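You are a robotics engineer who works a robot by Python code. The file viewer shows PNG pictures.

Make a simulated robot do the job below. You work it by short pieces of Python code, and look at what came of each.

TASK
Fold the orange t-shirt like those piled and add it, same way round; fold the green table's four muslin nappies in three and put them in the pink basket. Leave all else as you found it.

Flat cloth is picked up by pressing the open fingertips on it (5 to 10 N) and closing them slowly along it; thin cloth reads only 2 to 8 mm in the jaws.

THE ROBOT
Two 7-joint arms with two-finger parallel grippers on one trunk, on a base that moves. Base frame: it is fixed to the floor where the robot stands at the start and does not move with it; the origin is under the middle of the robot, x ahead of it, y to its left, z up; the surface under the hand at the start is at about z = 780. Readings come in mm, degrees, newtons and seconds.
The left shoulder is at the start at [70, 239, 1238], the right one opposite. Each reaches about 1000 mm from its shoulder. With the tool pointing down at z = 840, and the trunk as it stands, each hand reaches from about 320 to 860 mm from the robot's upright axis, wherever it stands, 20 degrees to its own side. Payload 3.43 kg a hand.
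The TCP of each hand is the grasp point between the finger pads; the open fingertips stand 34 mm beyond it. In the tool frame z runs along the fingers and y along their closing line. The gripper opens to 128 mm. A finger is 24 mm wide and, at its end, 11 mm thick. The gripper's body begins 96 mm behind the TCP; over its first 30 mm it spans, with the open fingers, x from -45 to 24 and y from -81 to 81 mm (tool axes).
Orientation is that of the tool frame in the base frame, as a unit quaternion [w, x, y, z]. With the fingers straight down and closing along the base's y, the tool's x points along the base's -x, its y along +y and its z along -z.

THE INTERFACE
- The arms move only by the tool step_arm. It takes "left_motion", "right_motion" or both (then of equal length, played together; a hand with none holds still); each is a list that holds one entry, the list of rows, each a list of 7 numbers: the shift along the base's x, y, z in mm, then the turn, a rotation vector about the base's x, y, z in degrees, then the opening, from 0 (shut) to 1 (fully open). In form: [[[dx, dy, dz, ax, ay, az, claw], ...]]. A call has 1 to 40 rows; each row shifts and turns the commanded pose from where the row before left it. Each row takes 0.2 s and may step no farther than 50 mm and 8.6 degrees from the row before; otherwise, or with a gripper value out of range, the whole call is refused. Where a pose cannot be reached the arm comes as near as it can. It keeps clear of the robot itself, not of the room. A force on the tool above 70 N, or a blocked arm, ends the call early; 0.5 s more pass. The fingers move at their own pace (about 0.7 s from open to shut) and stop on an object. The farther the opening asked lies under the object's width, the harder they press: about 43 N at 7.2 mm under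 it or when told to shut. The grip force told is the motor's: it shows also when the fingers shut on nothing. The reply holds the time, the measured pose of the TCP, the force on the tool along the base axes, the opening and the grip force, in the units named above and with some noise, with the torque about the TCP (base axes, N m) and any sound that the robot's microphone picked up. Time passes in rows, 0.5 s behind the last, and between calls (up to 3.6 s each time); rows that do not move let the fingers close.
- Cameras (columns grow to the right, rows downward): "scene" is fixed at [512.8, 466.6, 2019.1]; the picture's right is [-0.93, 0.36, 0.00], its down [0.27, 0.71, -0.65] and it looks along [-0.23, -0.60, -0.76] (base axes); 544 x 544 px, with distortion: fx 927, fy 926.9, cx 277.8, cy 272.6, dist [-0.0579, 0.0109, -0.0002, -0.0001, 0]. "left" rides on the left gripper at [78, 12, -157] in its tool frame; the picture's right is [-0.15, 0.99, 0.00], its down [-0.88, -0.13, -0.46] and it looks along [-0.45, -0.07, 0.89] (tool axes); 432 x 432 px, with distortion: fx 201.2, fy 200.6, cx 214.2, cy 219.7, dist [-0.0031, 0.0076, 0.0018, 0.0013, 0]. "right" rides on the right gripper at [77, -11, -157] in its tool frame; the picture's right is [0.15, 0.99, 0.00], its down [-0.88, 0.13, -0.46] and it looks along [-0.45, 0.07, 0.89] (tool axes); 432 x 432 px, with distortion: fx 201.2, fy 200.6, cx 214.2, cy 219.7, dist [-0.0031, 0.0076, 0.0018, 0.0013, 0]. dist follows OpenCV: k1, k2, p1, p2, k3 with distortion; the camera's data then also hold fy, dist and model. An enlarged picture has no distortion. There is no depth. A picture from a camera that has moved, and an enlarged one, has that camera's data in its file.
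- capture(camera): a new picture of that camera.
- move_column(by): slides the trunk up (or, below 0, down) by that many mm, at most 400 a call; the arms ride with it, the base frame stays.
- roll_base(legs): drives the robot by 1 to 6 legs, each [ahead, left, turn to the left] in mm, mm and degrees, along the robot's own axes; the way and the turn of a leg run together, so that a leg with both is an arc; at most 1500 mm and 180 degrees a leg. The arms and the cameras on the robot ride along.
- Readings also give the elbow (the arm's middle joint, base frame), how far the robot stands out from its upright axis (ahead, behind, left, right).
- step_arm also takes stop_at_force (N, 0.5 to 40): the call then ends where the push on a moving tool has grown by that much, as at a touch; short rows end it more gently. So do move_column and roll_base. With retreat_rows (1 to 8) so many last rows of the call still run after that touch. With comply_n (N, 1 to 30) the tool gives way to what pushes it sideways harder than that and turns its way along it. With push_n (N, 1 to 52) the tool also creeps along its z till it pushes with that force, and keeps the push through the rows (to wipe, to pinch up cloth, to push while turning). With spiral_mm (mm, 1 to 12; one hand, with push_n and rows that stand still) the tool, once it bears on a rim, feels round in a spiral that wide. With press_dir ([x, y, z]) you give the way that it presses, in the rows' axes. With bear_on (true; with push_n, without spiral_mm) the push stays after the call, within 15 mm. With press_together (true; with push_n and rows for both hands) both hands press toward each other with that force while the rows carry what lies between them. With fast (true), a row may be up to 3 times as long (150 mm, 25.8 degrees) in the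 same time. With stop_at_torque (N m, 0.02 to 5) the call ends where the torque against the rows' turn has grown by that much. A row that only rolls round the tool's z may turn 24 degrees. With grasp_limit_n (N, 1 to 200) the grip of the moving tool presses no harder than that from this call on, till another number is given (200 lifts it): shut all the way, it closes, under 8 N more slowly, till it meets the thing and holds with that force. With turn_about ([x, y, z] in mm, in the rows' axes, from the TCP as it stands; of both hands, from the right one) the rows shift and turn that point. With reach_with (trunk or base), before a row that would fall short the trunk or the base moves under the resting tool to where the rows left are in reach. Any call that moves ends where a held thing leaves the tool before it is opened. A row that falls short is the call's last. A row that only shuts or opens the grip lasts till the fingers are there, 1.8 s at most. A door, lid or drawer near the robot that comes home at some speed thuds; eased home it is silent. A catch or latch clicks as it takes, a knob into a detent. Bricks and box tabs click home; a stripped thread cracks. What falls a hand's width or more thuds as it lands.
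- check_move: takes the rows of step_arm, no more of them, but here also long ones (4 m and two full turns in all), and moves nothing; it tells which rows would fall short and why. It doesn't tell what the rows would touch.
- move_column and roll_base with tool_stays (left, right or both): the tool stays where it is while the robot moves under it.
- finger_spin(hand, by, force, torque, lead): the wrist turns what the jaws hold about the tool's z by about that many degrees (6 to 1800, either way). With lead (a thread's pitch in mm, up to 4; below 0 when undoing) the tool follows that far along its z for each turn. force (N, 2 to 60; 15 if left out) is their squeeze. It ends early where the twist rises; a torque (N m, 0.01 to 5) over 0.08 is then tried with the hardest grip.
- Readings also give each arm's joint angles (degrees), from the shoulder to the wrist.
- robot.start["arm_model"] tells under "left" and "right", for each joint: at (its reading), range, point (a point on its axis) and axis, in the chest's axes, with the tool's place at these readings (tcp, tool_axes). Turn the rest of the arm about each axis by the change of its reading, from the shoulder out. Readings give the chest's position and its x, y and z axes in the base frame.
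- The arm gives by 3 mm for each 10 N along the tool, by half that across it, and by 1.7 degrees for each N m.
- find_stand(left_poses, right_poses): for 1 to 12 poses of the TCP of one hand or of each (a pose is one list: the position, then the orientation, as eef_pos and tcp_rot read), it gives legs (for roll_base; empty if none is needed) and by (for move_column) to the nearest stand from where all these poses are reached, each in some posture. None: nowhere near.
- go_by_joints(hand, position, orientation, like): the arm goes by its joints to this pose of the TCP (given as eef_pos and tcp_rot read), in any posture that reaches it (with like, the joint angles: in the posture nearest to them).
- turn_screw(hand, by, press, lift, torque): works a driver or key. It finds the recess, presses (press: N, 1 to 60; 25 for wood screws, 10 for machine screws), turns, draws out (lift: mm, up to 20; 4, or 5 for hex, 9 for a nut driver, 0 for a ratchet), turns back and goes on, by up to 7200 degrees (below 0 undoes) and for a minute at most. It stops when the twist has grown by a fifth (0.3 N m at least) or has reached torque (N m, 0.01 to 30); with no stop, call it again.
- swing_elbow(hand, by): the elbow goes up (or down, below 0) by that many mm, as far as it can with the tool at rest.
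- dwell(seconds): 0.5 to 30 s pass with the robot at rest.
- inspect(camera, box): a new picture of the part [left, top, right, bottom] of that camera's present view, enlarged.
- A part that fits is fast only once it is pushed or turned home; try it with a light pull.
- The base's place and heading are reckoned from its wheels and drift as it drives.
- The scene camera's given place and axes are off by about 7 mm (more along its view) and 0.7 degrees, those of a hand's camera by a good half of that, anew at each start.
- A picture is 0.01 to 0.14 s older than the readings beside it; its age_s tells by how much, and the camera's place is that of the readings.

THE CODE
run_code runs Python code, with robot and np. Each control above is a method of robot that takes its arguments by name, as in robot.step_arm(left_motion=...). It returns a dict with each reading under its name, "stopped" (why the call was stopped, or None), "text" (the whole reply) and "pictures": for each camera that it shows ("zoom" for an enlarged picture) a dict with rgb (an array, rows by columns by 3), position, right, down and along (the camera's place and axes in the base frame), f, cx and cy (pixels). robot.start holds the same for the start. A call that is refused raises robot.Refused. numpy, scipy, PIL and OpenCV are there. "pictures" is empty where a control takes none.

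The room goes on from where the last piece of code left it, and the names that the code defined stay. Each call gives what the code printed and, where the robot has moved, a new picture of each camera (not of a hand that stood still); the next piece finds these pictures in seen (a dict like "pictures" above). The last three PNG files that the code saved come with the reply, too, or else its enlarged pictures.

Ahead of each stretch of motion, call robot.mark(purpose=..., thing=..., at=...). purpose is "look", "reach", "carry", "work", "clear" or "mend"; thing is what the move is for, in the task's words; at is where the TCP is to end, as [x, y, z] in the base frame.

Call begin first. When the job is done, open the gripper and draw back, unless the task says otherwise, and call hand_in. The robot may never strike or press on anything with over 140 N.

Request:
begin()

```text
The code runs in /workdir/runs/start0.
t: 0.0
left_eef_pos: [693.6, -44.0, 1021.0]
left_tcp_rot: [-0.001, -0.001, 1.0, 0.001]
left_force: [0.0, 0.0, 0.0]
left_torque: [0.0, 0.0, 0.0]
left_opening: 127.8
left_finger_force: 0.1
left_joint angles: [87.3, 3.8, -81.1, 65.4, 83.8, -96.7, 61.2]
left_elbow: [499.0, 235.0, 1223.0]
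right_eef_pos: [327.6, -408.2, 941.3]
right_tcp_rot: [-0.001, 0.001, 1.0, 0.001]
right_force: [0.0, 0.0, 0.0]
right_torque: [0.0, 0.0, 0.0]
right_opening: 127.8
right_finger_force: 0.1
right_joint angles: [14.5, 86.2, -25.3, 144.3, -101.0, 86.7, -124.1]
right_elbow: [109.0, -666.0, 1205.0]
trunk travel left (down, up): [-719.0, 221.0]
robot x, y, heading: [1.9, 4.8, 0.0]
stands out: [750.0, 300.0, 310.0, 740.0]
chest position: [4.4, -2.5, 1238.0]
chest axes: [[1.0, 0.0, -0.0035], [0.0, 1.0, 0.002], [0.0035, -0.002, 1.0]]
at 0 s; pictures: scene, right, left
```

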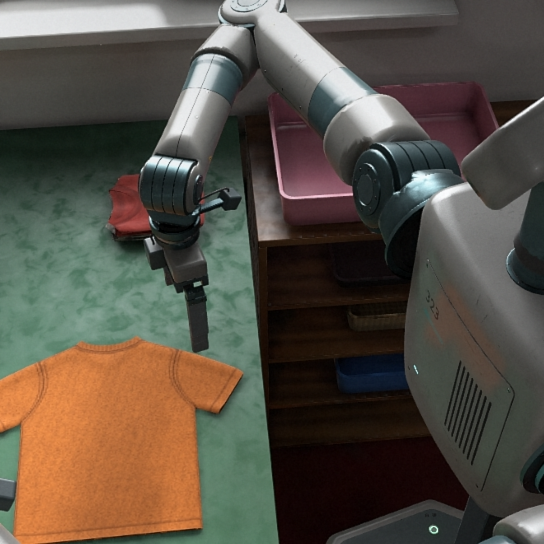

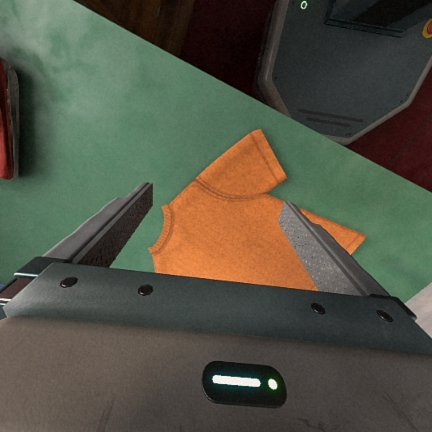

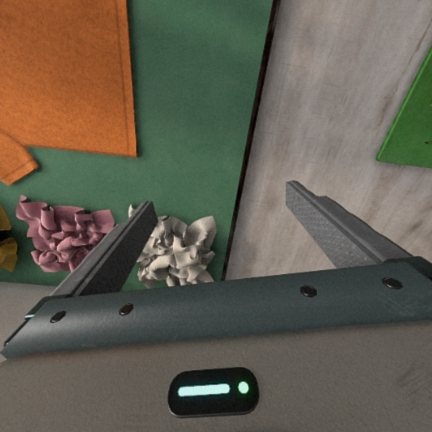

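```python
import numpy as np
from PIL import Image
print(robot.start.keys())
for k,p in robot.start['pictures'].items():
    print(k,{a:(b if a!='rgb' else b.shape) for a,b in p.items()})
print(robot.start['arm_model'])
print(robot.start['text'])
for k,p in robot.start['pictures'].items():
    Image.fromarray(p['rgb']).resize((1088,1088),Image.LANCZOS).save(f'{k}0.png')
```

```text
dict_keys(['stopped', 'text', 't', 'left_eef_pos', 'left_tcp_rot', 'left_force', 'left_torque', 'left_opening', 'left_finger_force', 'left_joint angles', 'left_elbow', 'right_eef_pos', 'right_tcp_rot', 'right_force', 'right_torque', 'right_opening', 'right_finger_force', 'right_joint angles', 'right_elbow', 'trunk travel left (down, up)', 'robot x, y, heading', 'stands out', 'chest position', 'chest axes', 'pictures', 'arm_model'])
scene {'position': array([ 512.8,  466.6, 2019.1]), 'right': array([-0.9341,  0.3571,  0.    ]), 'down': array([ 0.2721,  0.7117, -0.6476]), 'along': array([-0.2313, -0.6049, -0.762 ]), 'f': 927.0, 'cx': 277.8, 'cy': 272.6, 'fy': 926.9, 'dist': array([-0.0579,  0.0109, -0.0002, -0.0001,  0.    ]), 'model': 'radial', 'age_s': 0.041, 'rgb': (544, 544, 3)}
right {'position': array([ 250.6, -420.9, 1098.2]), 'right': array([-0.1456,  0.9894,  0.0023]), 'down': array([0.8816, 0.1287, 0.4542]), 'along': array([ 0.4491,  0.0681, -0.8909]), 'f': 201.2, 'cx': 214.2, 'cy': 219.7, 'fy': 200.6, 'dist': array([-0.0031,  0.0076,  0.0018,  0.0013,  0.    ]), 'model': 'radial', 'age_s': 0.022, 'rgb': (432, 432, 3)}
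left {'position': array([ 615.5,  -32.5, 1178.2]), 'right': array([0.1449, 0.9895, 0.0018]), 'down': array([ 0.8816, -0.13  ,  0.4538]), 'along': array([ 0.4492, -0.0641, -0.8911]), 'f': 201.2, 'cx': 214.2, 'cy': 219.7, 'fy': 200.6, 'dist': array([-0.0031,  0.0076,  0.0018,  0.0013,  0.    ]), 'model': 'radial', 'age_s': 0.028, 'rgb': (432, 432, 3)}
{'left': {'at': [87.3, 3.78, -81.05, 65.44, 83.81, -96.74, 61.17], 'range': [[-66.0, 170.0], [-23.0, 147.0], [-147.0, 147.0], [2.0, 144.0], [-164.0, 164.0], [-115.0, 115.0], [-172.0, 172.0]], 'point': [[65.6, 165.8, 0.3], [65.6, 241.9, 0.1], [193.8, 250.4, -5.5], [495.0, 238.0, -13.5], [575.3, 159.7, -3.7], [685.1, -39.2, 24.3], [685.4, -39.4, -30.7]], 'axis': [[0.0, -1.0, 0.002], [0.0435, 0.002, 0.9991], [-0.9969, -0.0658, 0.0436], [-0.0328, -0.1572, -0.987], [-0.4796, 0.8689, -0.1225], [-0.8753, -0.4836, -0.0032], [-0.0054, 0.003, 1.0]], 'slides': [False, False, False, False, False, False, False], 'tcp': [686.4, -39.9, -211.7], 'tool_axes': [[-1.0, -0.0016, -0.0053], [-0.0016, 1.0, -0.003], [0.0054, -0.003, -1.0]]}, 'right': {'at': [14.53, 86.24, -25.35, 144.28, -101.0, 86.71, -124.05], 'range': [[-66.0, 170.0], [-23.0, 147.0], [-147.0, 147.0], [2.0, 144.0], [-164.0, 164.0], [-115.0, 115.0], [-172.0, 172.0]], 'point': [[65.6, -160.8, 0.9], [65.6, -236.9, 1.1], [67.8, -365.2, -6.8], [104.9, -663.6, -31.2], [191.5, -592.8, -43.4], [319.8, -403.7, -56.5], [320.0, -403.8, -111.5]], 'axis': [[0.0, -1.0, 0.002], [-0.9671, -0.0005, -0.2543], [0.0167, -0.998, -0.0615], [0.1847, -0.0573, 0.9811], [0.5601, 0.8264, -0.0571], [-0.828, 0.5607, -0.0059], [0.0051, -0.0031, -1.0]], 'slides': [False, False, False, False, False, False, False], 'tcp': [320.9, -404.4, -292.5], 'tool_axes': [[-1.0, 0.001, -0.0051], [0.001, 1.0, -0.0031], [0.0051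, -0.0031, -1.0]]}}
t: 0.0
left_eef_pos: [693.6, -44.0, 1021.0]
left_tcp_rot: [-0.001, -0.001, 1.0, 0.001]
left_force: [0.0, 0.0, 0.0]
left_torque: [0.0, 0.0, 0.0]
left_opening: 127.8
left_finger_force: 0.1
left_joint angles: [87.3, 3.8, -81.1, 65.4, 83.8, -96.7, 61.2]
left_elbow: [499.0, 235.0, 1223.0]
right_eef_pos: [327.6, -408.2, 941.3]
right_tcp_rot: [-0.001, 0.001, 1.0, 0.001]
right_force: [0.0, 0.0, 0.0]
right_torque: [0.0, 0.0, 0.0]
right_opening: 127.8
right_finger_force: 0.1
right_joint angles: [14.5, 86.2, -25.3, 144.3, -101.0, 86.7, -124.1]
right_elbow: [109.0, -666.0, 1205.0]
trunk travel left (down, up): [-719.0, 221.0]
robot x, y, heading: [1.9, 4.8, 0.0]
stands out: [750.0, 300.0, 310.0, 740.0]
chest position: [4.4, -2.5, 1238.0]
chest axes: [[1.0, 0.0, -0.0035], [0.0, 1.0, 0.002], [0.0035, -0.002, 1.0]]
at 0 s; pictures: scene0.png, right0.png, left0.png
```

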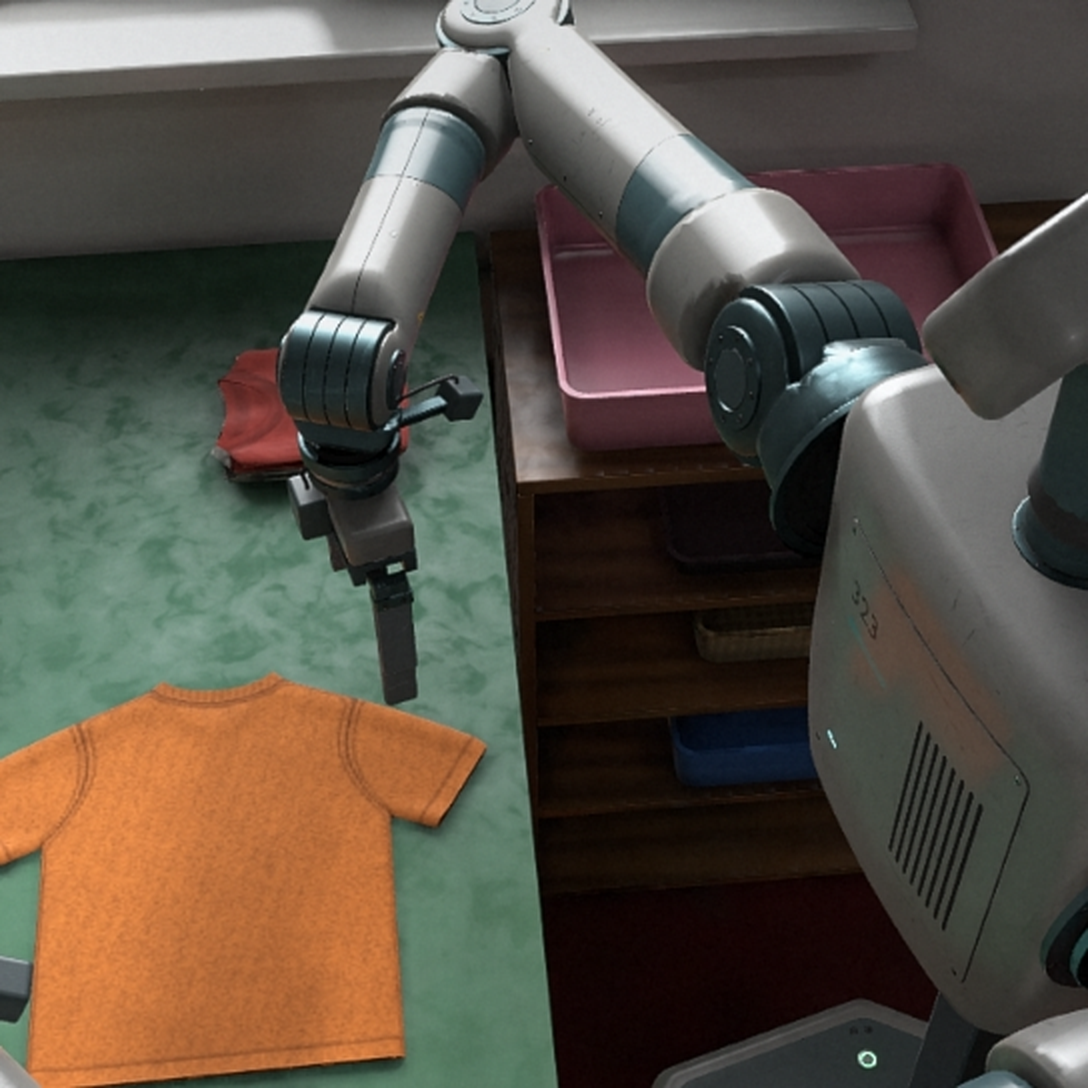

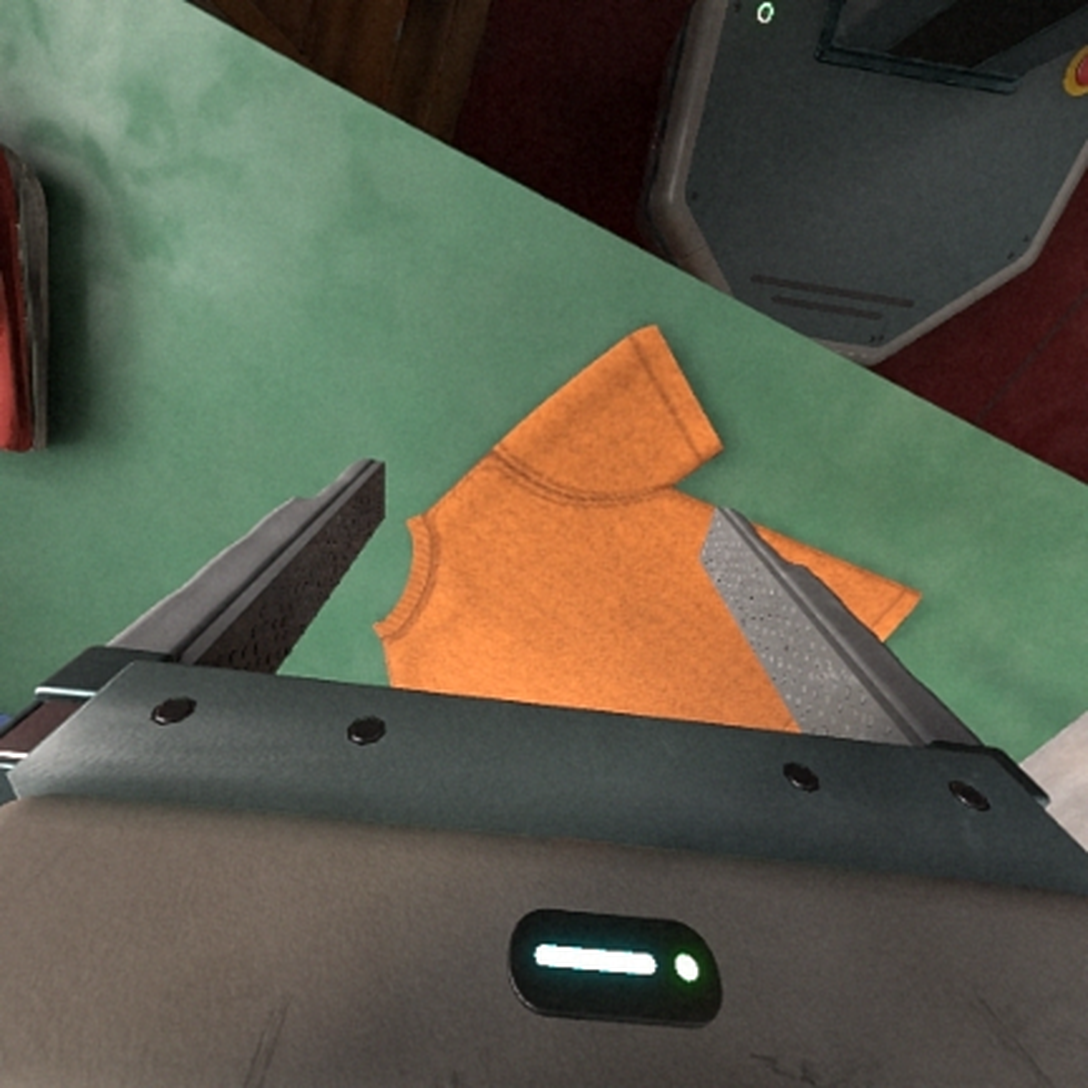

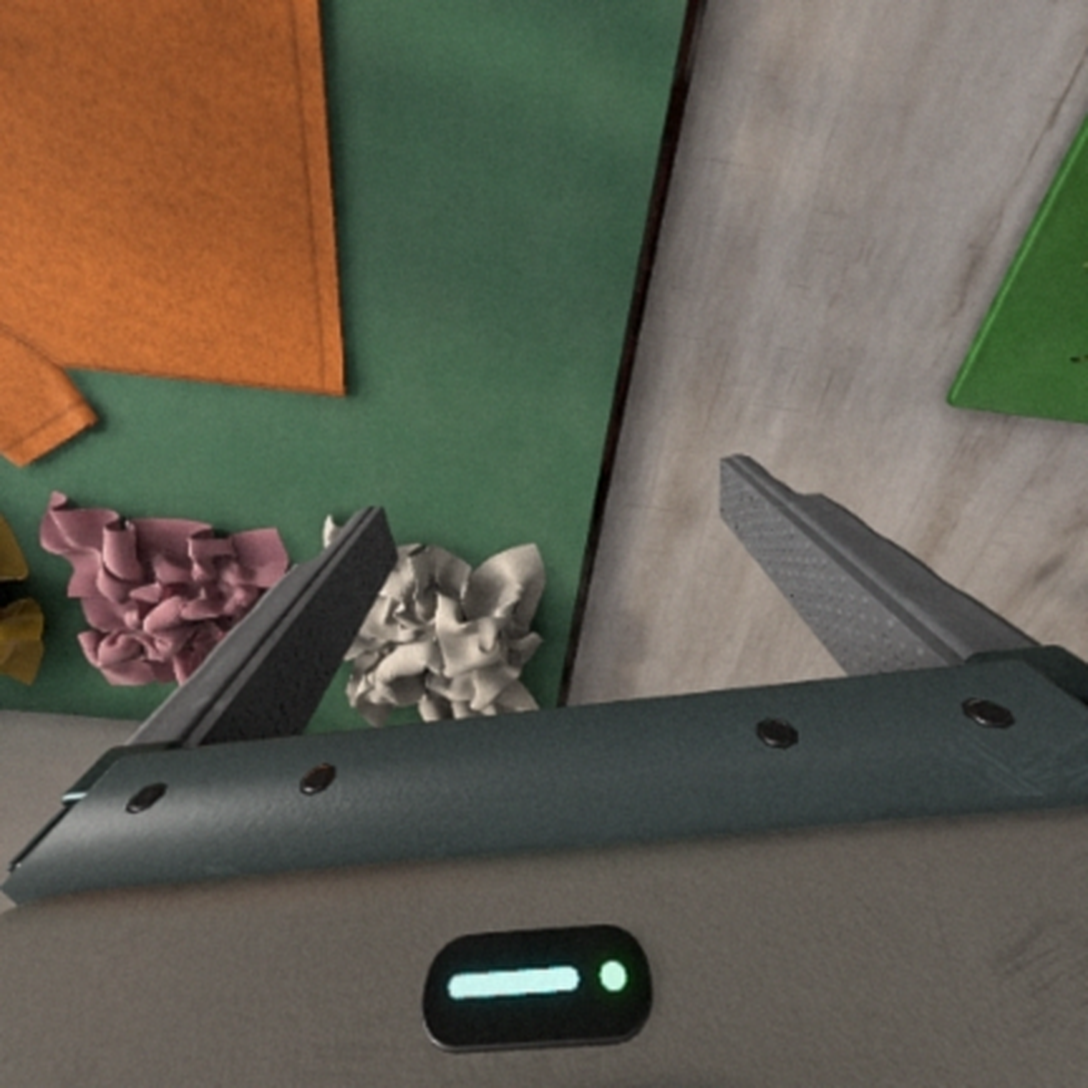

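```python
import cv2
from PIL import ImageDraw
from scipy.spatial.transform import Rotation as Rot
def proj(p,P):
    P=np.asarray(P,float); d=P-p['position']
    x=d@p['right']; y=d@p['down']; z=d@p['along']
    z=np.where(z>1,z,np.nan)
    x=x/z;y=y/z
    k=p.get('dist',None)
    if k is not None:
        k1,k2,p1,p2,k3=k; r2=x*x+y*y
        rad=1+k1*r2+k2*r2*r2+k3*r2**3
        x,y=x*rad+2*p1*x*y+p2*(r2+2*x*x), y*rad+p1*(r2+2*y*y)+2*p2*x*y
    return np.stack([p['f']*x+p['cx'],p.get('fy',p['f'])*y+p['cy']],-1)
def ray(p,u,v):
    k=p.get('dist',None)
    K=np.array([[p['f'],0,p['cx']],[0,p.get('fy',p['f']),p['cy']],[0,0,1]])
    xy=cv2.undistortPoints(np.array([[[u,v]]],float),K,np.array(k,float) if k is not None else None)[0,0]
    d=p['right']*xy[0]+p['down']*xy[1]+p['along']
    return d/np.linalg.norm(d)
def px(p,u,v,z=780):
    d=ray(p,u,v); t=(z-p['position'][2])/d[2]
    return p['position']+t*d
def tri(obs):
    A=np.zeros((3,3));b=np.zeros(3)
    for p,u,v in obs:
        d=ray(p,u,v);M=np.eye(3)-np.outer(d,d);A+=M;b+=M@p['position']
    X=np.linalg.solve(A,b)
    return X,[np.round(proj(p,X)-[u,v],1) for p,u,v in obs]
def ortho(p,x0,x1,y0,y1,z=780,s=1.0,grid=100,name=None,gain=1.0):
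    # picture up = +x, left = +y
    xs=np.arange(x1,x0,-1/s); ys=np.arange(y1,y0,-1/s)
    X,Y=np.meshgrid(xs,ys,indexing='ij')
    uv=proj(p,np.stack([X,Y,np.full_like(X,z)],-1)).astype(np.float32)
    uv=np.nan_to_num(uv,nan=-10)
    im=cv2.remap(p['rgb'],uv[...,0],uv[...,1],cv2.INTER_CUBIC)
    if gain!=1: im=(255*(im/255.)**(1/gain)).astype(np.uint8)
    I=Image.fromarray(im)
    if grid:
        D=ImageDraw.Draw(I,'RGBA')
        for x in range(int(np.ceil(x0/grid)*grid),int(x1)+1,grid):
            r=(x1-x)*s; D.line([(0,r),(I.width,r)],fill=(255,255,255,70)); D.text((2,r+1),f'x{x}',fill=(255,255,0))
        for y in range(int(np.ceil(y0/grid)*grid),int(y1)+1,grid):
            c=(y1-y)*s; D.line([(c,0),(c,I.height)],fill=(255,255,255,70)); D.text((c+2,2),f'y{y}',fill=(0,255,255))
    if name: I.save(name)
    return I
P0=robot.start['pictures']
for k in P0: ortho(P0[k],-400,1200,-1300,400,s=0.65,name=f'o_{k}.png')
```

```text
at 0 s; pictures: o_scene.png, o_right.png, o_left.png
```

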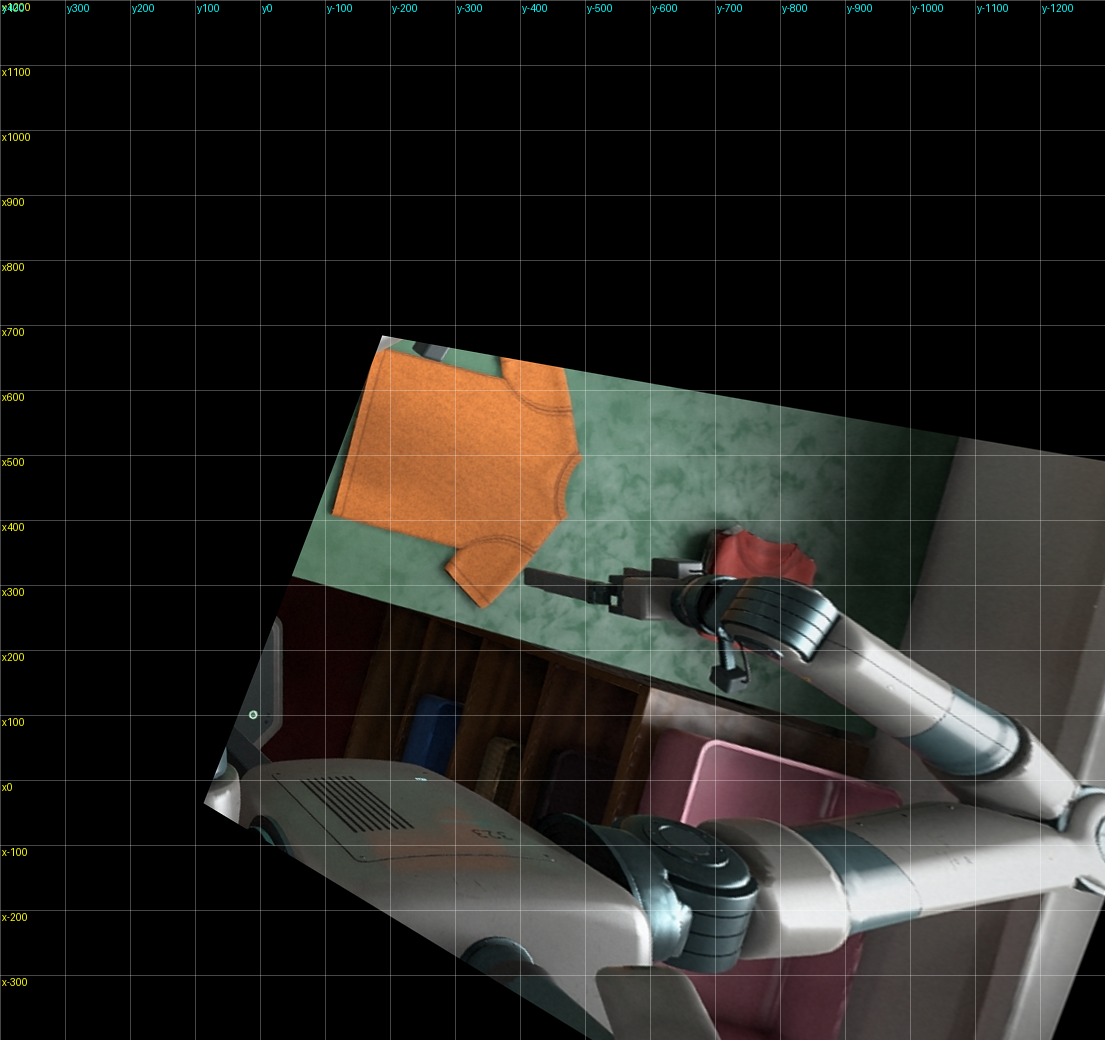

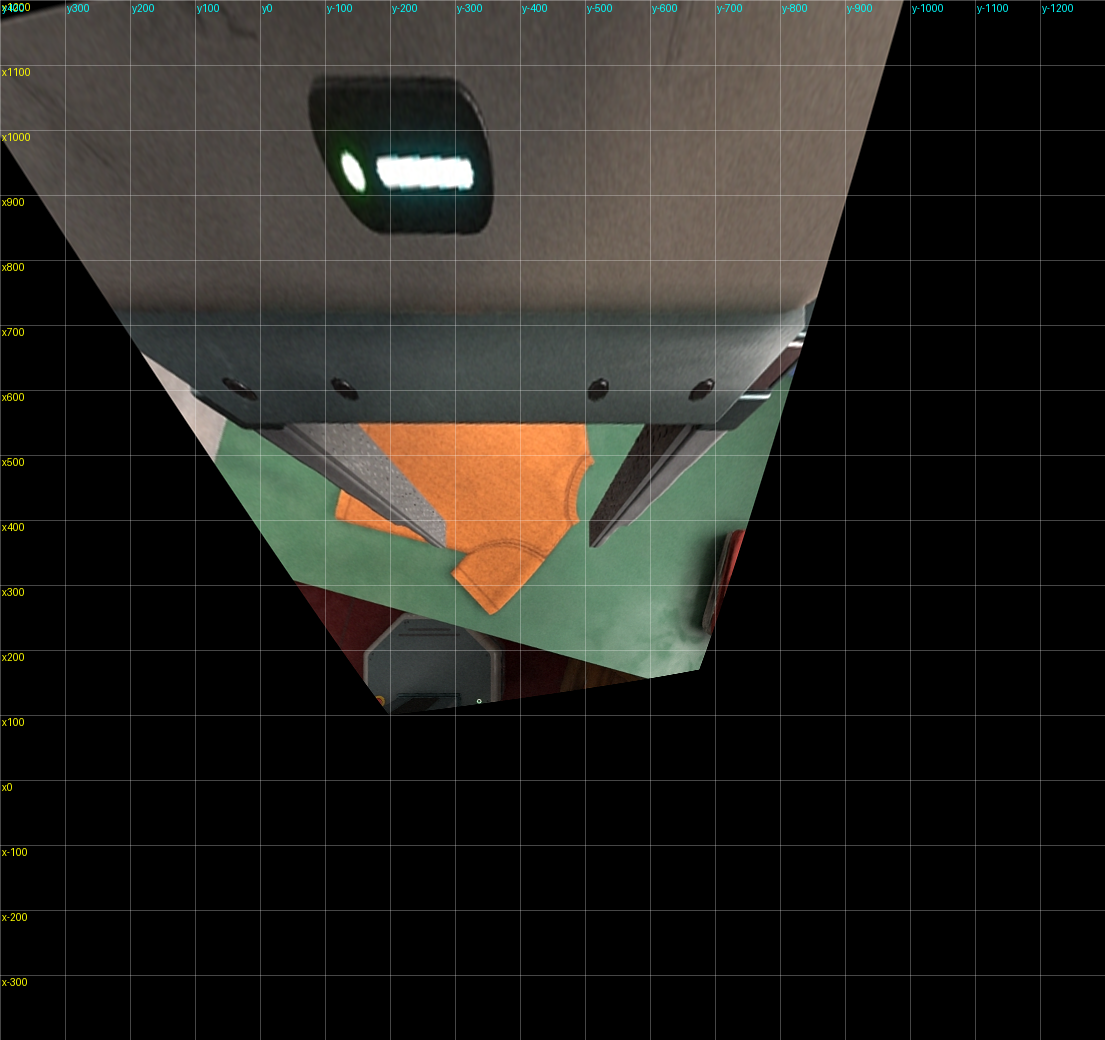

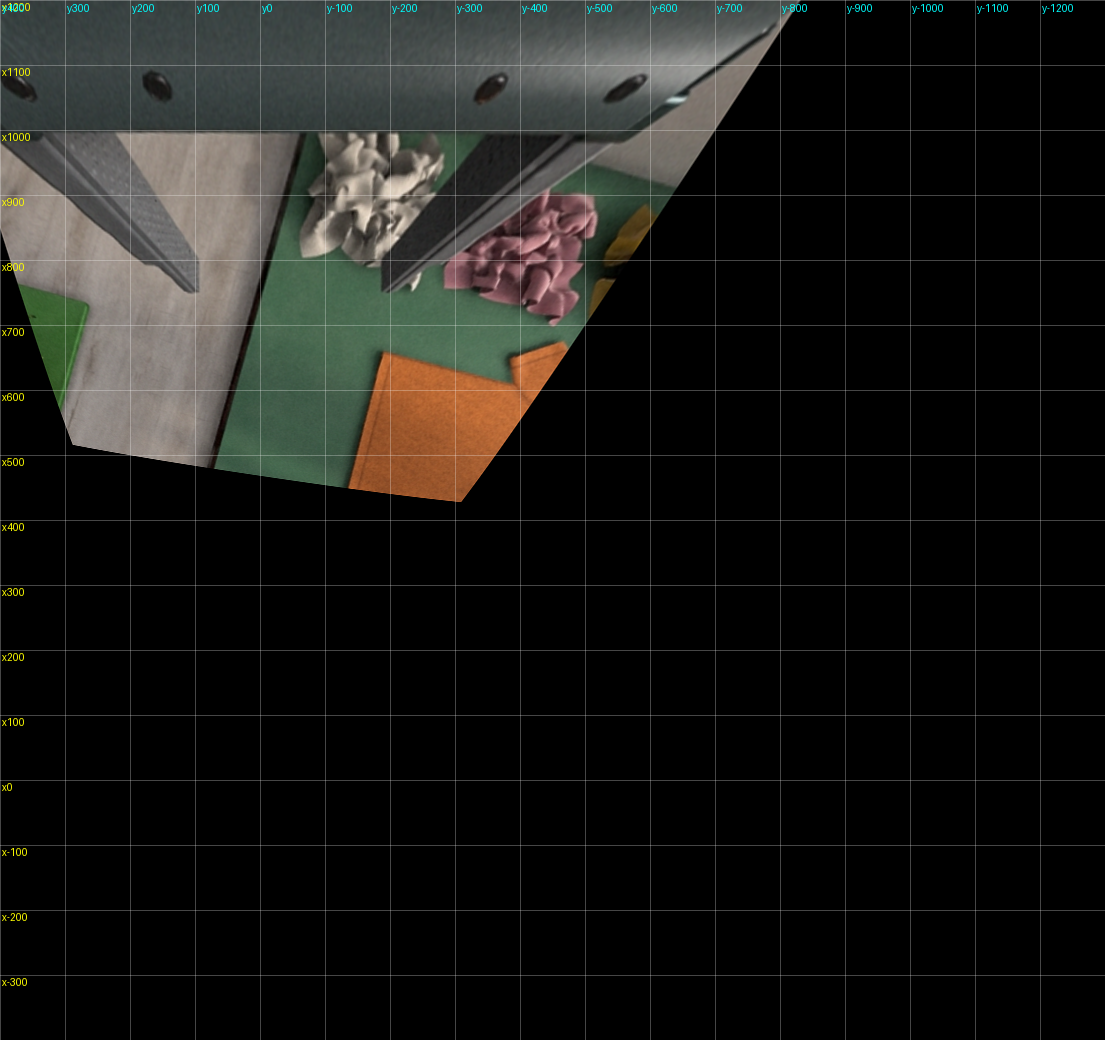

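```python
def zoom(cam,box,name=None,gain=1.0,size=None):
    r=robot.inspect(camera=cam,box=box); p=r['pictures']['zoom']
    if name:
        im=p['rgb']
        if gain!=1: im=(255*(im/255.)**(1/gain)).astype(np.uint8)
        I=Image.fromarray(im)
        if size: I=I.resize((size,int(size*I.height/I.width)),Image.LANCZOS)
        I.save(name)
    return p
z1=zoom('scene',[100,155,220,275],'z1.png',1.3,900)
z2=zoom('left',[0,170,230,300],'z2.png',1.2,1000)
z3=zoom('scene',[0,300,260,544],'z3.png',1.0,900)
print({a:(b if a!='rgb' else b.shape) for a,b in z1.items()})
print({a:(b if a!='rgb' else b.shape) for a,b in z2.items()})
```

```text
{'position': array([ 512.8,  466.6, 2019.1]), 'right': array([-0.9341,  0.3571,  0.    ]), 'down': array([ 0.2721,  0.7117, -0.6476]), 'along': array([-0.2313, -0.6049, -0.762 ]), 'f': 4184.0, 'cx': 804.7, 'cy': 532.7, 'age_s': 0.041, 'rgb': (544, 544, 3)}
{'position': array([ 615.5,  -32.5, 1178.2]), 'right': array([0.1449, 0.9895, 0.0018]), 'down': array([ 0.8816, -0.13  ,  0.4538]), 'along': array([ 0.4492, -0.0641, -0.8911]), 'f': 378.6, 'cx': 402.1, 'cy': 187.4, 'age_s': 0.028, 'rgb': (432, 432, 3)}
at 0 s; pictures: z1.png, z2.png, z3.png
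```

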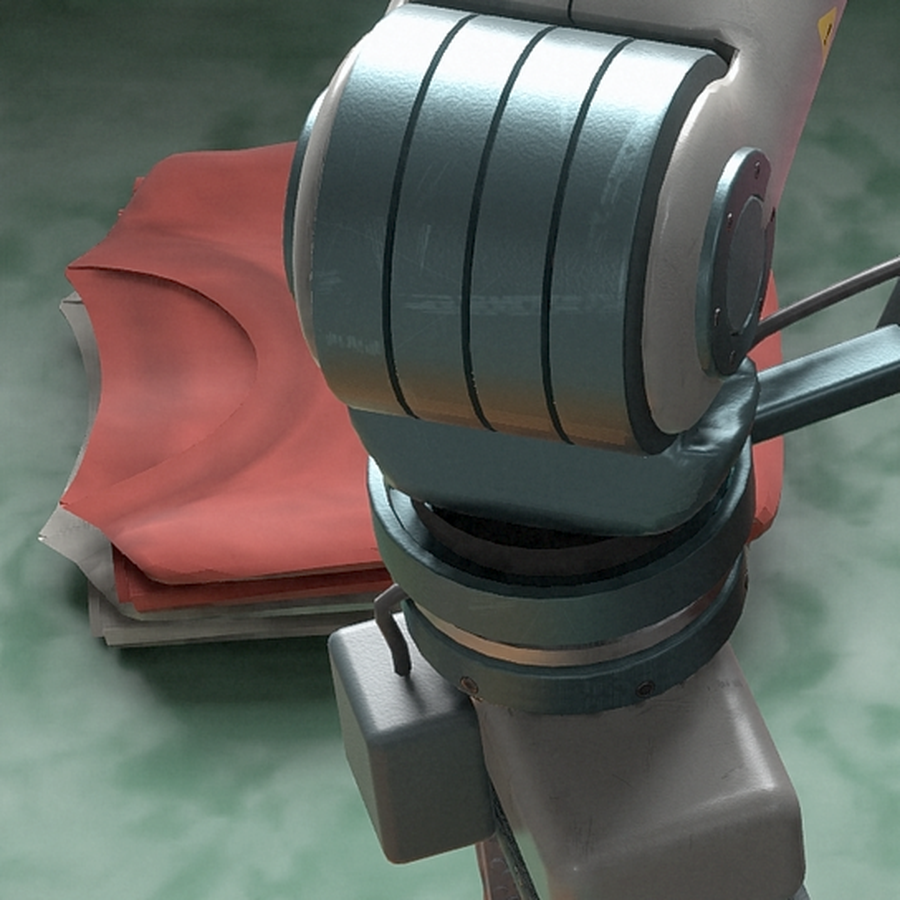

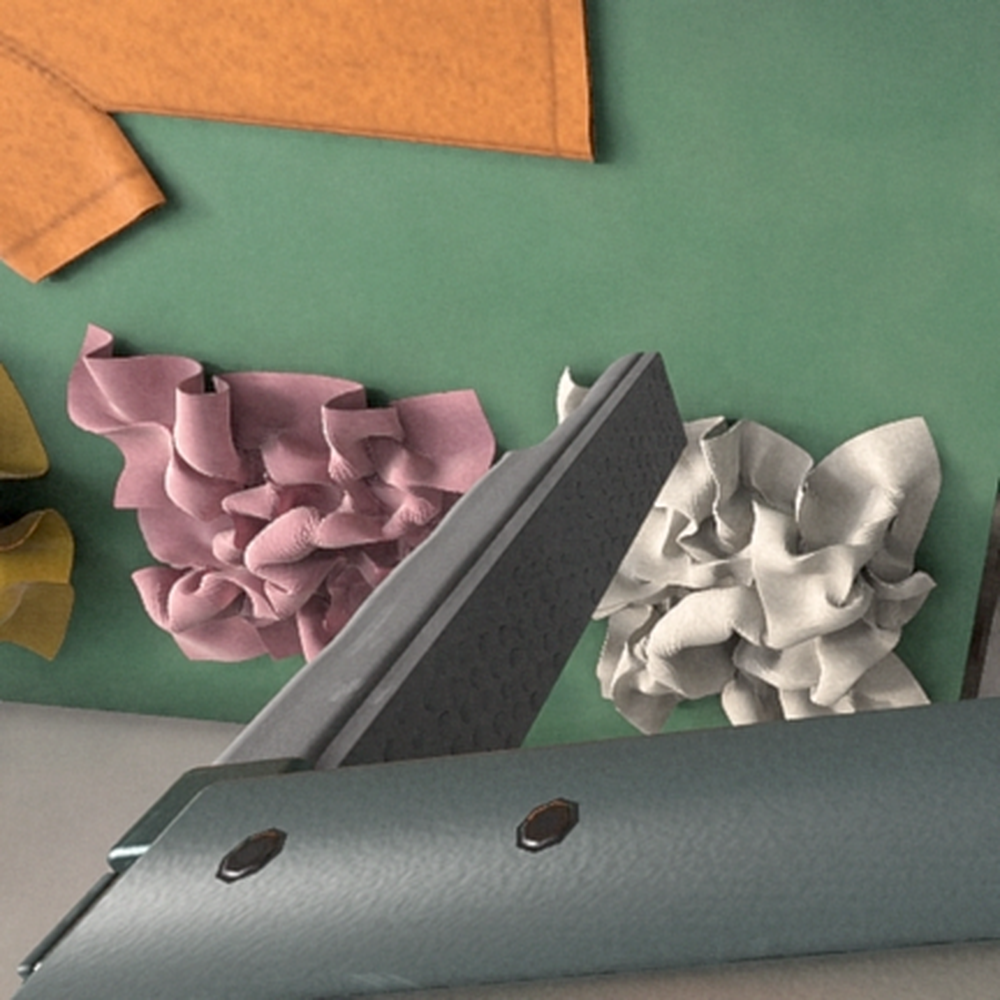

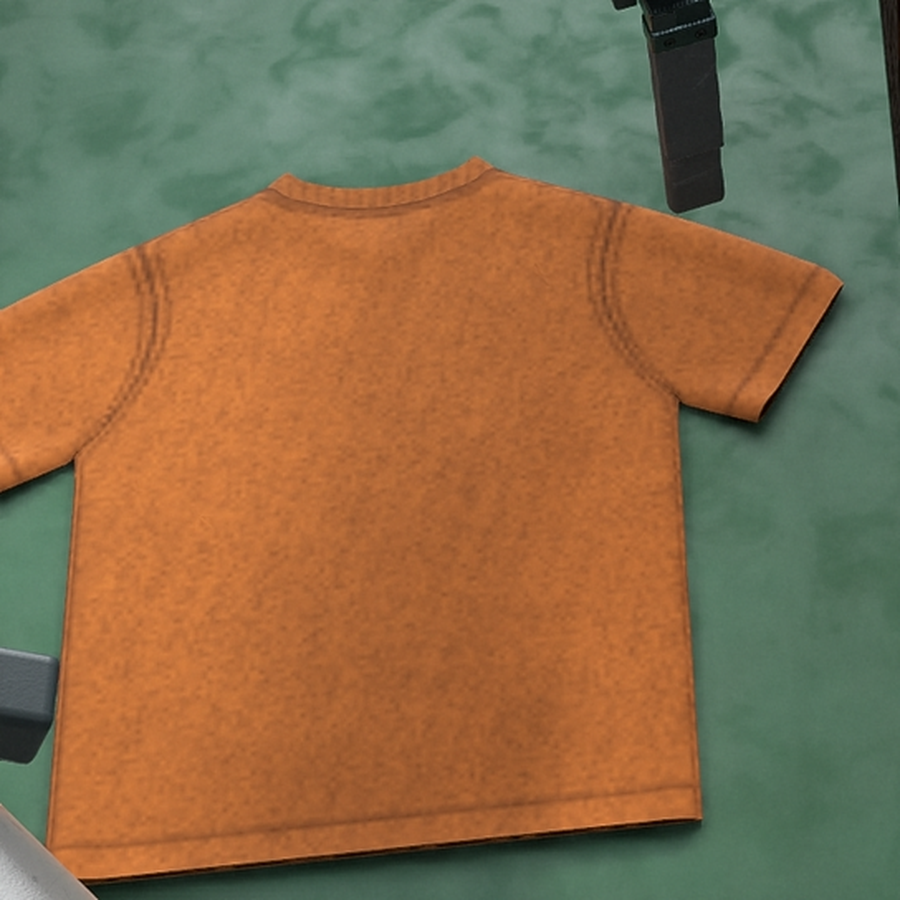

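```python
S,Rr,Ll=P0['scene'],P0['right'],P0['left']
k2=432/1088
def h(u,v): return (u+.5)*k2-.5,(v+.5)*k2-.5
def s2(u,v): return (u+.5)/2-.5,(v+.5)/2-.5
X,e=tri([(S,*s2(867,1059)),(Rr,*h(765,12))]);print('ring',X,e)
for uv in [(875,360),(1030,270),(650,220),(700,270),(670,60)]: print('base',px(Rr,*h(*uv),z=X[2]).round())
for n,a,b in [('sleeve tip',(486,745),(656,326)),('sleeve low',(440,824),(722,450)),('pit',(392,815),(675,486)),('hem near',(404,1056),(921,597)),('collarN',(276,673),(407,521)),('collarF',(160,684),(374,630))]:
    X,e=tri([(S,*s2(*a)),(Rr,*h(*b))]);print(n,X.round(),e,px(S,*s2(*a),z=786).round(),px(Rr,*h(*b),z=786).round())
print('front edge R',px(Rr,*h(188,0)).round(),px(Rr,*h(1087,484)).round())
print('front edge S',px(S,*s2(476,235)).round(),px(S,*s2(556,1087)).round())
print('left edge',px(Ll,*h(688,0)).round(),px(Ll,*h(557,705)).round())
print('back edge',px(Ll,*h(0,708)).round(),px(Ll,*h(140,720)).round())
print('right edge',px(S,*s2(0,261)).round(),px(S,*s2(470,232)).round())
print('shelf corner',px(S,*s2(519,483)).round(),px(S,*s2(491,231)).round())
print('hem far',px(Ll,*h(346,395),z=786).round(),'pit far',px(Ll,*h(62,368),z=786).round(),px(Ll,*h(98,422),z=786).round(),px(Ll,*h(22,466),z=786).round())
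```

```text
ring [ -89.57880301 -191.4774848   234.08345795] [array([ 3.6, -2.4]), array([-1.1,  4.3])]
base [262. 124. 234.]
base [112. 292. 234.]
base [ 129. -278.  234.]
base [ 180. -189.  234.]
base [ -41. -295.  234.]
sleeve tip [ 259. -350.  765.] [array([ 1.8, -0.2]), array([-0.9,  1.9])] [ 266. -337.  786.] [ 255. -354.  786.]
sleeve low [ 322. -289.  771.] [array([-0.2,  0. ]), array([ 0.1, -0.2])] [ 324. -280.  786.] [ 319. -295.  786.]
pit [ 353. -312.  767.] [array([0.6, 0.1]), array([-0.3,  0.5])] [ 356. -301.  786.] [ 346. -318.  786.]
hem near [ 408. -111.  776.] [array([0.5, 0. ]), array([-0.2,  0.3])] [ 409. -107.  786.] [ 402. -120.  786.]
collarN [ 404. -491.  759.] [array([-2.4, -1.7]), array([ 2.1, -1.8])] [ 404. -466.  786.] [ 396. -489.  786.]
collarF [ 499. -511.  766.] [array([-2.5, -2.7]), array([ 2.7, -1.8])] [ 496. -489.  786.] [ 489. -511.  786.]
front edge R [ 156. -594.  780.] [308. -51. 780.]
front edge S [  64. -937.  780.] [316. -49. 780.]
left edge [480.  72. 780.] [993. -70. 780.]
back edge [ 911. -640.  780.] [ 949. -508.  780.]
right edge [  529. -1073.   780.] [  68. -943.  780.]
shelf corner [ 141. -598.  780.] [  48. -937.  780.]
hem far [ 659. -185.  786.] pit far [ 610. -384.  786.] [ 651. -379.  786.] [ 674. -457.  786.]
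at 0 s; pictures: none, as the robot has not moved
```

```python
from scipy.interpolate import CubicSpline, PchipInterpolator
from scipy.spatial.transform import Slerp
TH=np.radians(-15.6)
RT=Rot.from_rotvec([0,0,TH])
def B(p): return RT.apply(np.asarray(p,float))      # table -> base
def T(p): return RT.inv().apply(np.asarray(p,float)) # base -> table
R0=Rot.from_matrix(np.diag([-1.,1,-1]))
def ori(yaw,tu=0,tv=0):
    # yaw in table frame; then lean: hand body leans toward +u by tu, toward +v by tv (deg)
    return RT*Rot.from_rotvec(np.radians([-tv,tu,0]))*Rot.from_rotvec([0,0,np.radians(yaw)])*R0
def q2R(q): return Rot.from_quat([q[1],q[2],q[3],q[0]])
def R2q(R): x,y,z,w=R.as_quat(); return [float(w),float(x),float(y),float(z)]
ST={'r':robot.start}
CL={'left':1.0,'right':1.0}
def upd(r):
    if 'left_eef_pos' in r: ST['r']=r
    return r
def pose(h): r=ST['r']; return np.array(r[h+'_eef_pos'],float),q2R(r[h+'_tcp_rot'])
def params(h,near=None):
    p,R=pose(h); M=(RT.inv()*R*R0.inv())
    zz=M.apply([0,0,1]); ax=np.cross([0,0,1],zz); s=np.linalg.norm(ax)
    rv=ax/s*np.arctan2(s,zz[2]) if s>1e-9 else np.zeros(3)
    yaw=np.degrees((Rot.from_rotvec(rv).inv()*M).as_rotvec()[2])
    if near is not None: yaw=yaw+360*np.round((near-yaw)/360)
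    return np.array([*T(p),yaw,np.degrees(rv[1]),-np.degrees(rv[0]),CL[h]*128])
YAW={'left':15.6,'right':15.6}
def cur(h):
    c=params(h,YAW[h]); YAW[h]=c[3]; return c
def torows(h,K):
    # K: n x 7 [u,v,z,yaw,tu,tv,open mm]
    p,R=pose(h); rows=[]
    for k in K:
        p2=B(k[:3]); R2=ori(*k[3:6])
        rows.append([*map(float,p2-p),*map(float,np.degrees((R2*R.inv()).as_rotvec())),float(np.clip(k[6]/128,0,1))])
        p,R=p2,R2
    return rows
def plan(L=None,R=None,v=40,w=7.5,n=None,ease=True,kind='pchip'):
    W={h:np.vstack([cur(h)]+[np.array(k,float) for k in K]) for h,K in (('left',L),('right',R)) if K is not None}
    m=len(next(iter(W.values())))
    seg=np.zeros(m-1)
    for h,A in W.items():
        assert len(A)==m
        d=np.diff(A,axis=0)
        seg=np.maximum(seg,np.maximum.reduce([np.linalg.norm(d[:,:3],axis=1)/v,np.linalg.norm(d[:,3:6],axis=1)/w,np.abs(d[:,6])/40,np.full(m-1,0.2)]))
    t=np.concatenate([[0],np.cumsum(seg)]); t/=t[-1]
    F={h:(PchipInterpolator(t,A) if kind=='pchip' else CubicSpline(t,A,bc_type='natural')) for h,A in W.items()}
    N=n or max(2,int(np.ceil(seg.sum()*(1.15 if ease else 1))))
    while True:
        if ease and N>=4:
            a=np.minimum(np.minimum(np.arange(N)+0.7,np.arange(N)[::-1]+0.7)/2.5,1)
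        else: a=np.ones(N)
        s=np.cumsum(a)/a.sum()
        K={h:F[h](s) for h in F}
        rows={h:np.array(torows(h,K[h])) for h in K}
        if all(np.linalg.norm(r[:,:3],axis=1).max()<49.5 and np.linalg.norm(r[:,3:6],axis=1).max()<8.5 for r in rows.values()): break
        N+=1
    return K
def show(r):
    o=f"t={r['t']} stopped={r['stopped']}"
    for h in ('left','right'):
        c=cur(h)
        o+=f"\n {h[0]}: uvz={np.round(c[:3],1)} ypr={np.round(c[3:6],1)} open={r[h+'_opening']} gf={r[h+'_finger_force']} F={r[h+'_force']} j={np.round(r[h+'_joint angles']).astype(int).tolist()} elb={T(r[h+'_elbow']).round()}"
    known=('t:','left_','right_','trunk travel','robot x','stands out','chest')
    for ln in r['text'].split('\n'):
        if ln and not ln.startswith(known): o+='\n ! '+ln
    print(o)
def play(K,quiet=False,**kw):
    N=len(next(iter(K.values()))); nch=int(np.ceil(N/40)); sz=int(np.ceil(N/nch))
    for i in range(0,N,sz):
        a={h+'_motion':[torows(h,K[h][i:i+sz])] for h in K}
        r=upd(robot.step_arm(**a,**kw))
        for h in K: CL[h]=float(np.clip(K[h][i:i+sz][-1][6]/128,0,1)); YAW[h]=K[h][i:i+sz][-1][3]
        if r['stopped']: break
    if not quiet or r['stopped']: show(r)
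    return r
def chk(K,full=False):
    N=len(next(iter(K.values())))
    idx=np.unique(np.round(np.linspace(0,N-1,min(N,40))).astype(int))
    r=robot.check_move(**{h+'_motion':[torows(h,K[h][idx])] for h in K})
    print('check',N,'rows:',r['text']); return r
def mark(purpose,thing,at): robot.mark(purpose=purpose,thing=thing,at=[float(round(x)) for x in B(at[:3])])
def tortho(p,u0,u1,v0,v1,z=780,s=1.0,grid=50,name=None,gain=1.0,pts=None):
    us=u1-np.arange(int((u1-u0)*s))/s; vs=v1-np.arange(int((v1-v0)*s))/s
    U,V=np.meshgrid(us,vs,indexing='ij')
    Pn=B(np.stack([U,V,np.full_like(U,z)],-1).reshape(-1,3)).reshape(*U.shape,3)
    uv=np.nan_to_num(proj(p,Pn).astype(np.float32),nan=-10)
    im=cv2.remap(p['rgb'],uv[...,0],uv[...,1],cv2.INTER_CUBIC)
    if gain!=1: im=(255*(im/255.)**(1/gain)).astype(np.uint8)
    I=Image.fromarray(im); D=ImageDraw.Draw(I,'RGBA')
    if grid:
        for x in range(int(np.ceil(u0/grid)*grid),int(u1)+1,grid):
            r=(u1-x)*s; D.line([(0,r),(I.width,r)],fill=(255,255,255,55)); D.text((2,r+1),f'u{x}',fill=(255,255,0))
        for y in range(int(np.ceil(v0/grid)*grid),int(v1)+1,grid):
            c=(v1-y)*s; D.line([(c,0),(c,I.height)],fill=(255,255,255,55)); D.text((c+2,2),f'v{y}',fill=(0,255,255))
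    if pts is not None:
        for q in pts:
            r=(u1-q[0])*s;c=(v1-q[1])*s; D.ellipse([c-3,r-3,c+3,r+3],outline=(255,0,0,255))
    if name: I.save(name)
    return I
print(cur('left'),cur('right'))
K=plan(L=[[440,-18,930,-90,0,0,42]],R=[[368,-252,930,-90,0,0,42]])
r=chk(K); print(r.keys())
K2=plan(L=[[440,-18,930,-90,0,0,42],[440,-18,815,-90,0,0,42],[485,-18,870,-90,10,0,0],[545,-18,825,-90,35,0,0]],R=[[368,-252,930,-90,0,0,42],[368,-252,815,-90,0,0,42],[485,-252,930,-90,10,0,0],[620,-252,825,-90,35,0,0]])
r=chk(K2)
```

```text
[ 6.79882028e+02  1.44143635e+02  1.02100000e+03  1.57145915e+01
  1.41265561e-01 -7.94130400e-02  1.28000000e+02] [ 4.25305128e+02 -3.05064827e+02  9.41300000e+02  1.54854085e+01
  1.41106452e-01 -7.96954120e-02  1.28000000e+02]
check 17 rows: right hand would fall short: row 3, 4, 5, 6, 7, 8, 9, 10, 11, 12, 13, 14, 15, 17 (row 3: joint 4 at its end (1 is at the shoulder); short by 7.0 mm and 7.0 degrees; the last pose is in reach with the trunk moved by 150.0 mm; with reach_with the robot looks for a place from which the rows are in reach)
dict_keys(['stopped', 'text', 'right hand would fall short', 'pictures'])
check 41 rows: right hand would fall short: row 2, 3, 4, 5, 6, 7, 8, 9, 10, 12, 14, 16, 19 (row 2: joint 4 at its end (1 is at the shoulder); short by 4.0 mm and 3.0 degrees; another posture of the arm reaches the last pose; with reach_with the robot looks for a place from which the rows are in reach)
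at 0 s; pictures: scene
```

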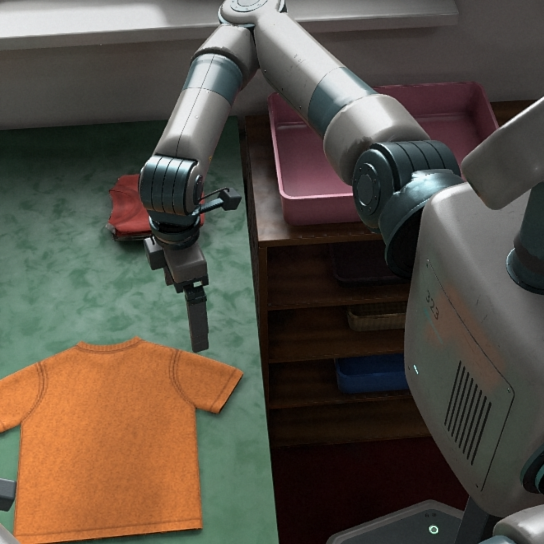

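```python
AM=robot.start['arm_model']
def fk(h,q):
    m=AM[h]; Rr_=Rot.identity(); t=np.zeros(3); pts=[]
    for i in range(7):
        p=np.array(m['point'][i]); a=np.array(m['axis'][i]); a=a/np.linalg.norm(a)
        pts.append(Rr_.apply(p)+t)
        Ri=Rot.from_rotvec(a*np.radians(q[i]-m['at'][i]))
        t=Rr_.apply(p-Ri.apply(p))+t; Rr_=Rr_*Ri
    return Rr_.apply(m['tcp'])+t, Rr_*Rot.from_matrix(np.array(m['tool_axes']).T), np.array(pts)
for h in AM:
    q=np.array(AM[h]['at'])
    for j4 in (2,20,144):
        q[3]=j4; p,R,pts=fk(h,q); print(h,j4,np.linalg.norm(pts[5]-pts[1]).round(),np.linalg.norm(pts[3]-pts[1]).round(),np.linalg.norm(pts[5]-pts[3]).round())
def P7(u,v,z,yaw,tu=0,tv=0): return [*map(float,B([u,v,z])),*R2q(ori(yaw,tu,tv))]
r=robot.find_stand(left_poses=[P7(440,-18,815,-90),P7(545,-18,825,-90,35),P7(675,-18,815,-90),P7(560,-18,825,-90,-35),P7(505,-330,815,0)],
 right_poses=[P7(368,-252,815,-90),P7(368,-252,900,-90),P7(620,-252,825,-90,35),P7(745,-252,815,-90),P7(490,-252,825,-90,-35),P7(605,-330,815,180)])
print(r['text'])
for uv in [(0,100),(300,85),(600,68),(915,48),(915,25),(0,72),(330,50)]:
    print(uv,[T(px(S,*s2(*uv),z=z)).round() for z in (900,1000,1100)])
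print('basket')
for uv in [(566,392),(538,193),(955,166),(575,447),(715,442)]:
    print(uv,[T(px(S,*s2(*uv),z=z)).round() for z in (780,850,880,900)])
```

```text
left 2 766.0 430.0 338.0
left 20 765.0 430.0 338.0
left 144 311.0 430.0 338.0
right 2 766.0 430.0 338.0
right 20 765.0 430.0 338.0
right 144 311.0 430.0 338.0
legs: [[75.0, -225.0, 0.0], [0.0, 0.0, -15.0]]
by: 100.0
(0, 100) [array([ 783., -997.,  900.]), array([ 746., -856., 1000.]), array([ 709., -714., 1100.])]
(300, 85) [array([ 481., -992.,  900.]), array([ 471., -851., 1000.]), array([ 461., -710., 1100.])]
(600, 68) [array([ 176., -992.,  900.]), array([ 193., -851., 1000.]), array([ 211., -710., 1100.])]
(915, 48) [array([-152., -998.,  900.]), array([-106., -856., 1000.]), array([ -59., -715., 1100.])]
(915, 25) [array([ -162., -1039.,   900.]), array([-114., -894., 1000.]), array([ -67., -748., 1100.])]
(0, 72) [array([  788., -1046.,   900.]), array([ 750., -900., 1000.]), array([ 713., -754., 1100.])]
(330, 50) [array([  450., -1049.,   900.]), array([ 443., -903., 1000.]), array([ 436., -757., 1100.])]
basket
(566, 392) [array([ 244., -650.,  780.]), array([ 251., -580.,  850.]), array([ 254., -550.,  880.]), array([ 256., -530.,  900.])]
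(538, 193) [array([ 245., -946.,  780.]), array([ 252., -860.,  850.]), array([ 255., -823.,  880.]), array([ 257., -798.,  900.])]
(955, 166) [array([-203., -952.,  780.]), array([-171., -865.,  850.]), array([-157., -828.,  880.]), array([-148., -803.,  900.])]
(575, 447) [array([ 242., -578.,  780.]), array([ 249., -512.,  850.]), array([ 253., -484.,  880.]), array([ 255., -465.,  900.])]
(715, 442) [array([ 113., -573.,  780.]), array([ 128., -507.,  850.]), array([ 134., -479.,  880.]), array([ 138., -460.,  900.])]
at 0 s; pictures: scene
```

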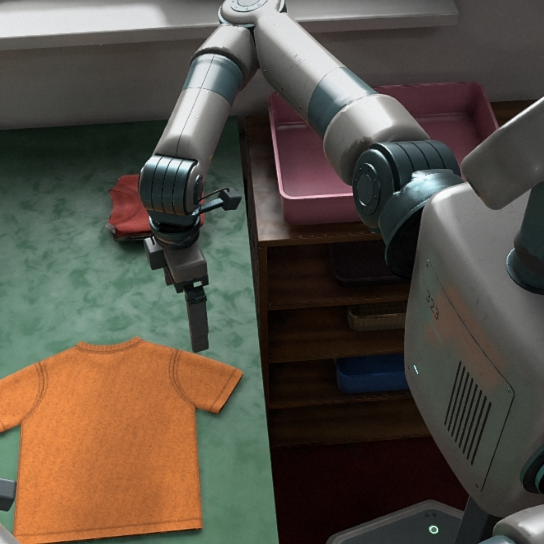

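```python
def basepose():
    x,y,hd=ST['r']['robot x, y, heading']; p=T([x,y,0]); return np.array([p[0],p[1],hd-np.degrees(TH)])
def leg_to(u,v,hd,frm=None):
    b=basepose() if frm is None else np.array(frm,float); d=np.array([u-b[0],v-b[1]]); a=np.radians(hd-b[2])
    c=-(np.radians(b[2])+a/2); k=1 if abs(a)<1e-6 else (a/2)/np.sin(a/2)
    return [float(k*(np.cos(c)*d[0]-np.sin(c)*d[1])),float(k*(np.sin(c)*d[0]+np.cos(c)*d[1])),float(np.degrees(a))]
mark('reach','orange t-shirt',[368,-252,930])
r=upd(robot.move_column(by=80))
lg=leg_to(5,-90,0); print(lg)
r=upd(robot.roll_base(legs=[lg])); show(r); print(basepose(),r['stands out'],r['chest position'])
```

```text
[-8.517934468057266, -95.15297095595379, -15.6]
t=3.7 stopped=None
 l: uvz=[ 699.2 -138.6 1100.7] ypr=[-0.1  0.2 -0.1] open=127.8 gf=0.0 F=[-1.0, 0.1, 0.3] j=[87, 4, -81, 66, 84, -97, 61] elb=[ 506.  141. 1304.]
 r: uvz=[ 332.3 -502.  1021.5] ypr=[-0.1  0.2 -0.1] open=127.8 gf=0.0 F=[-0.1, -0.3, 0.4] j=[14, 86, -25, 144, -101, 87, -124] elb=[ 112. -760. 1284.]
[  4.4716773  -94.47779687  -0.4       ] [750.0, 300.0, 310.0, 740.0] [-15.7, -94.6, 1319.7]
at 4 s; pictures: scene, right, left
```

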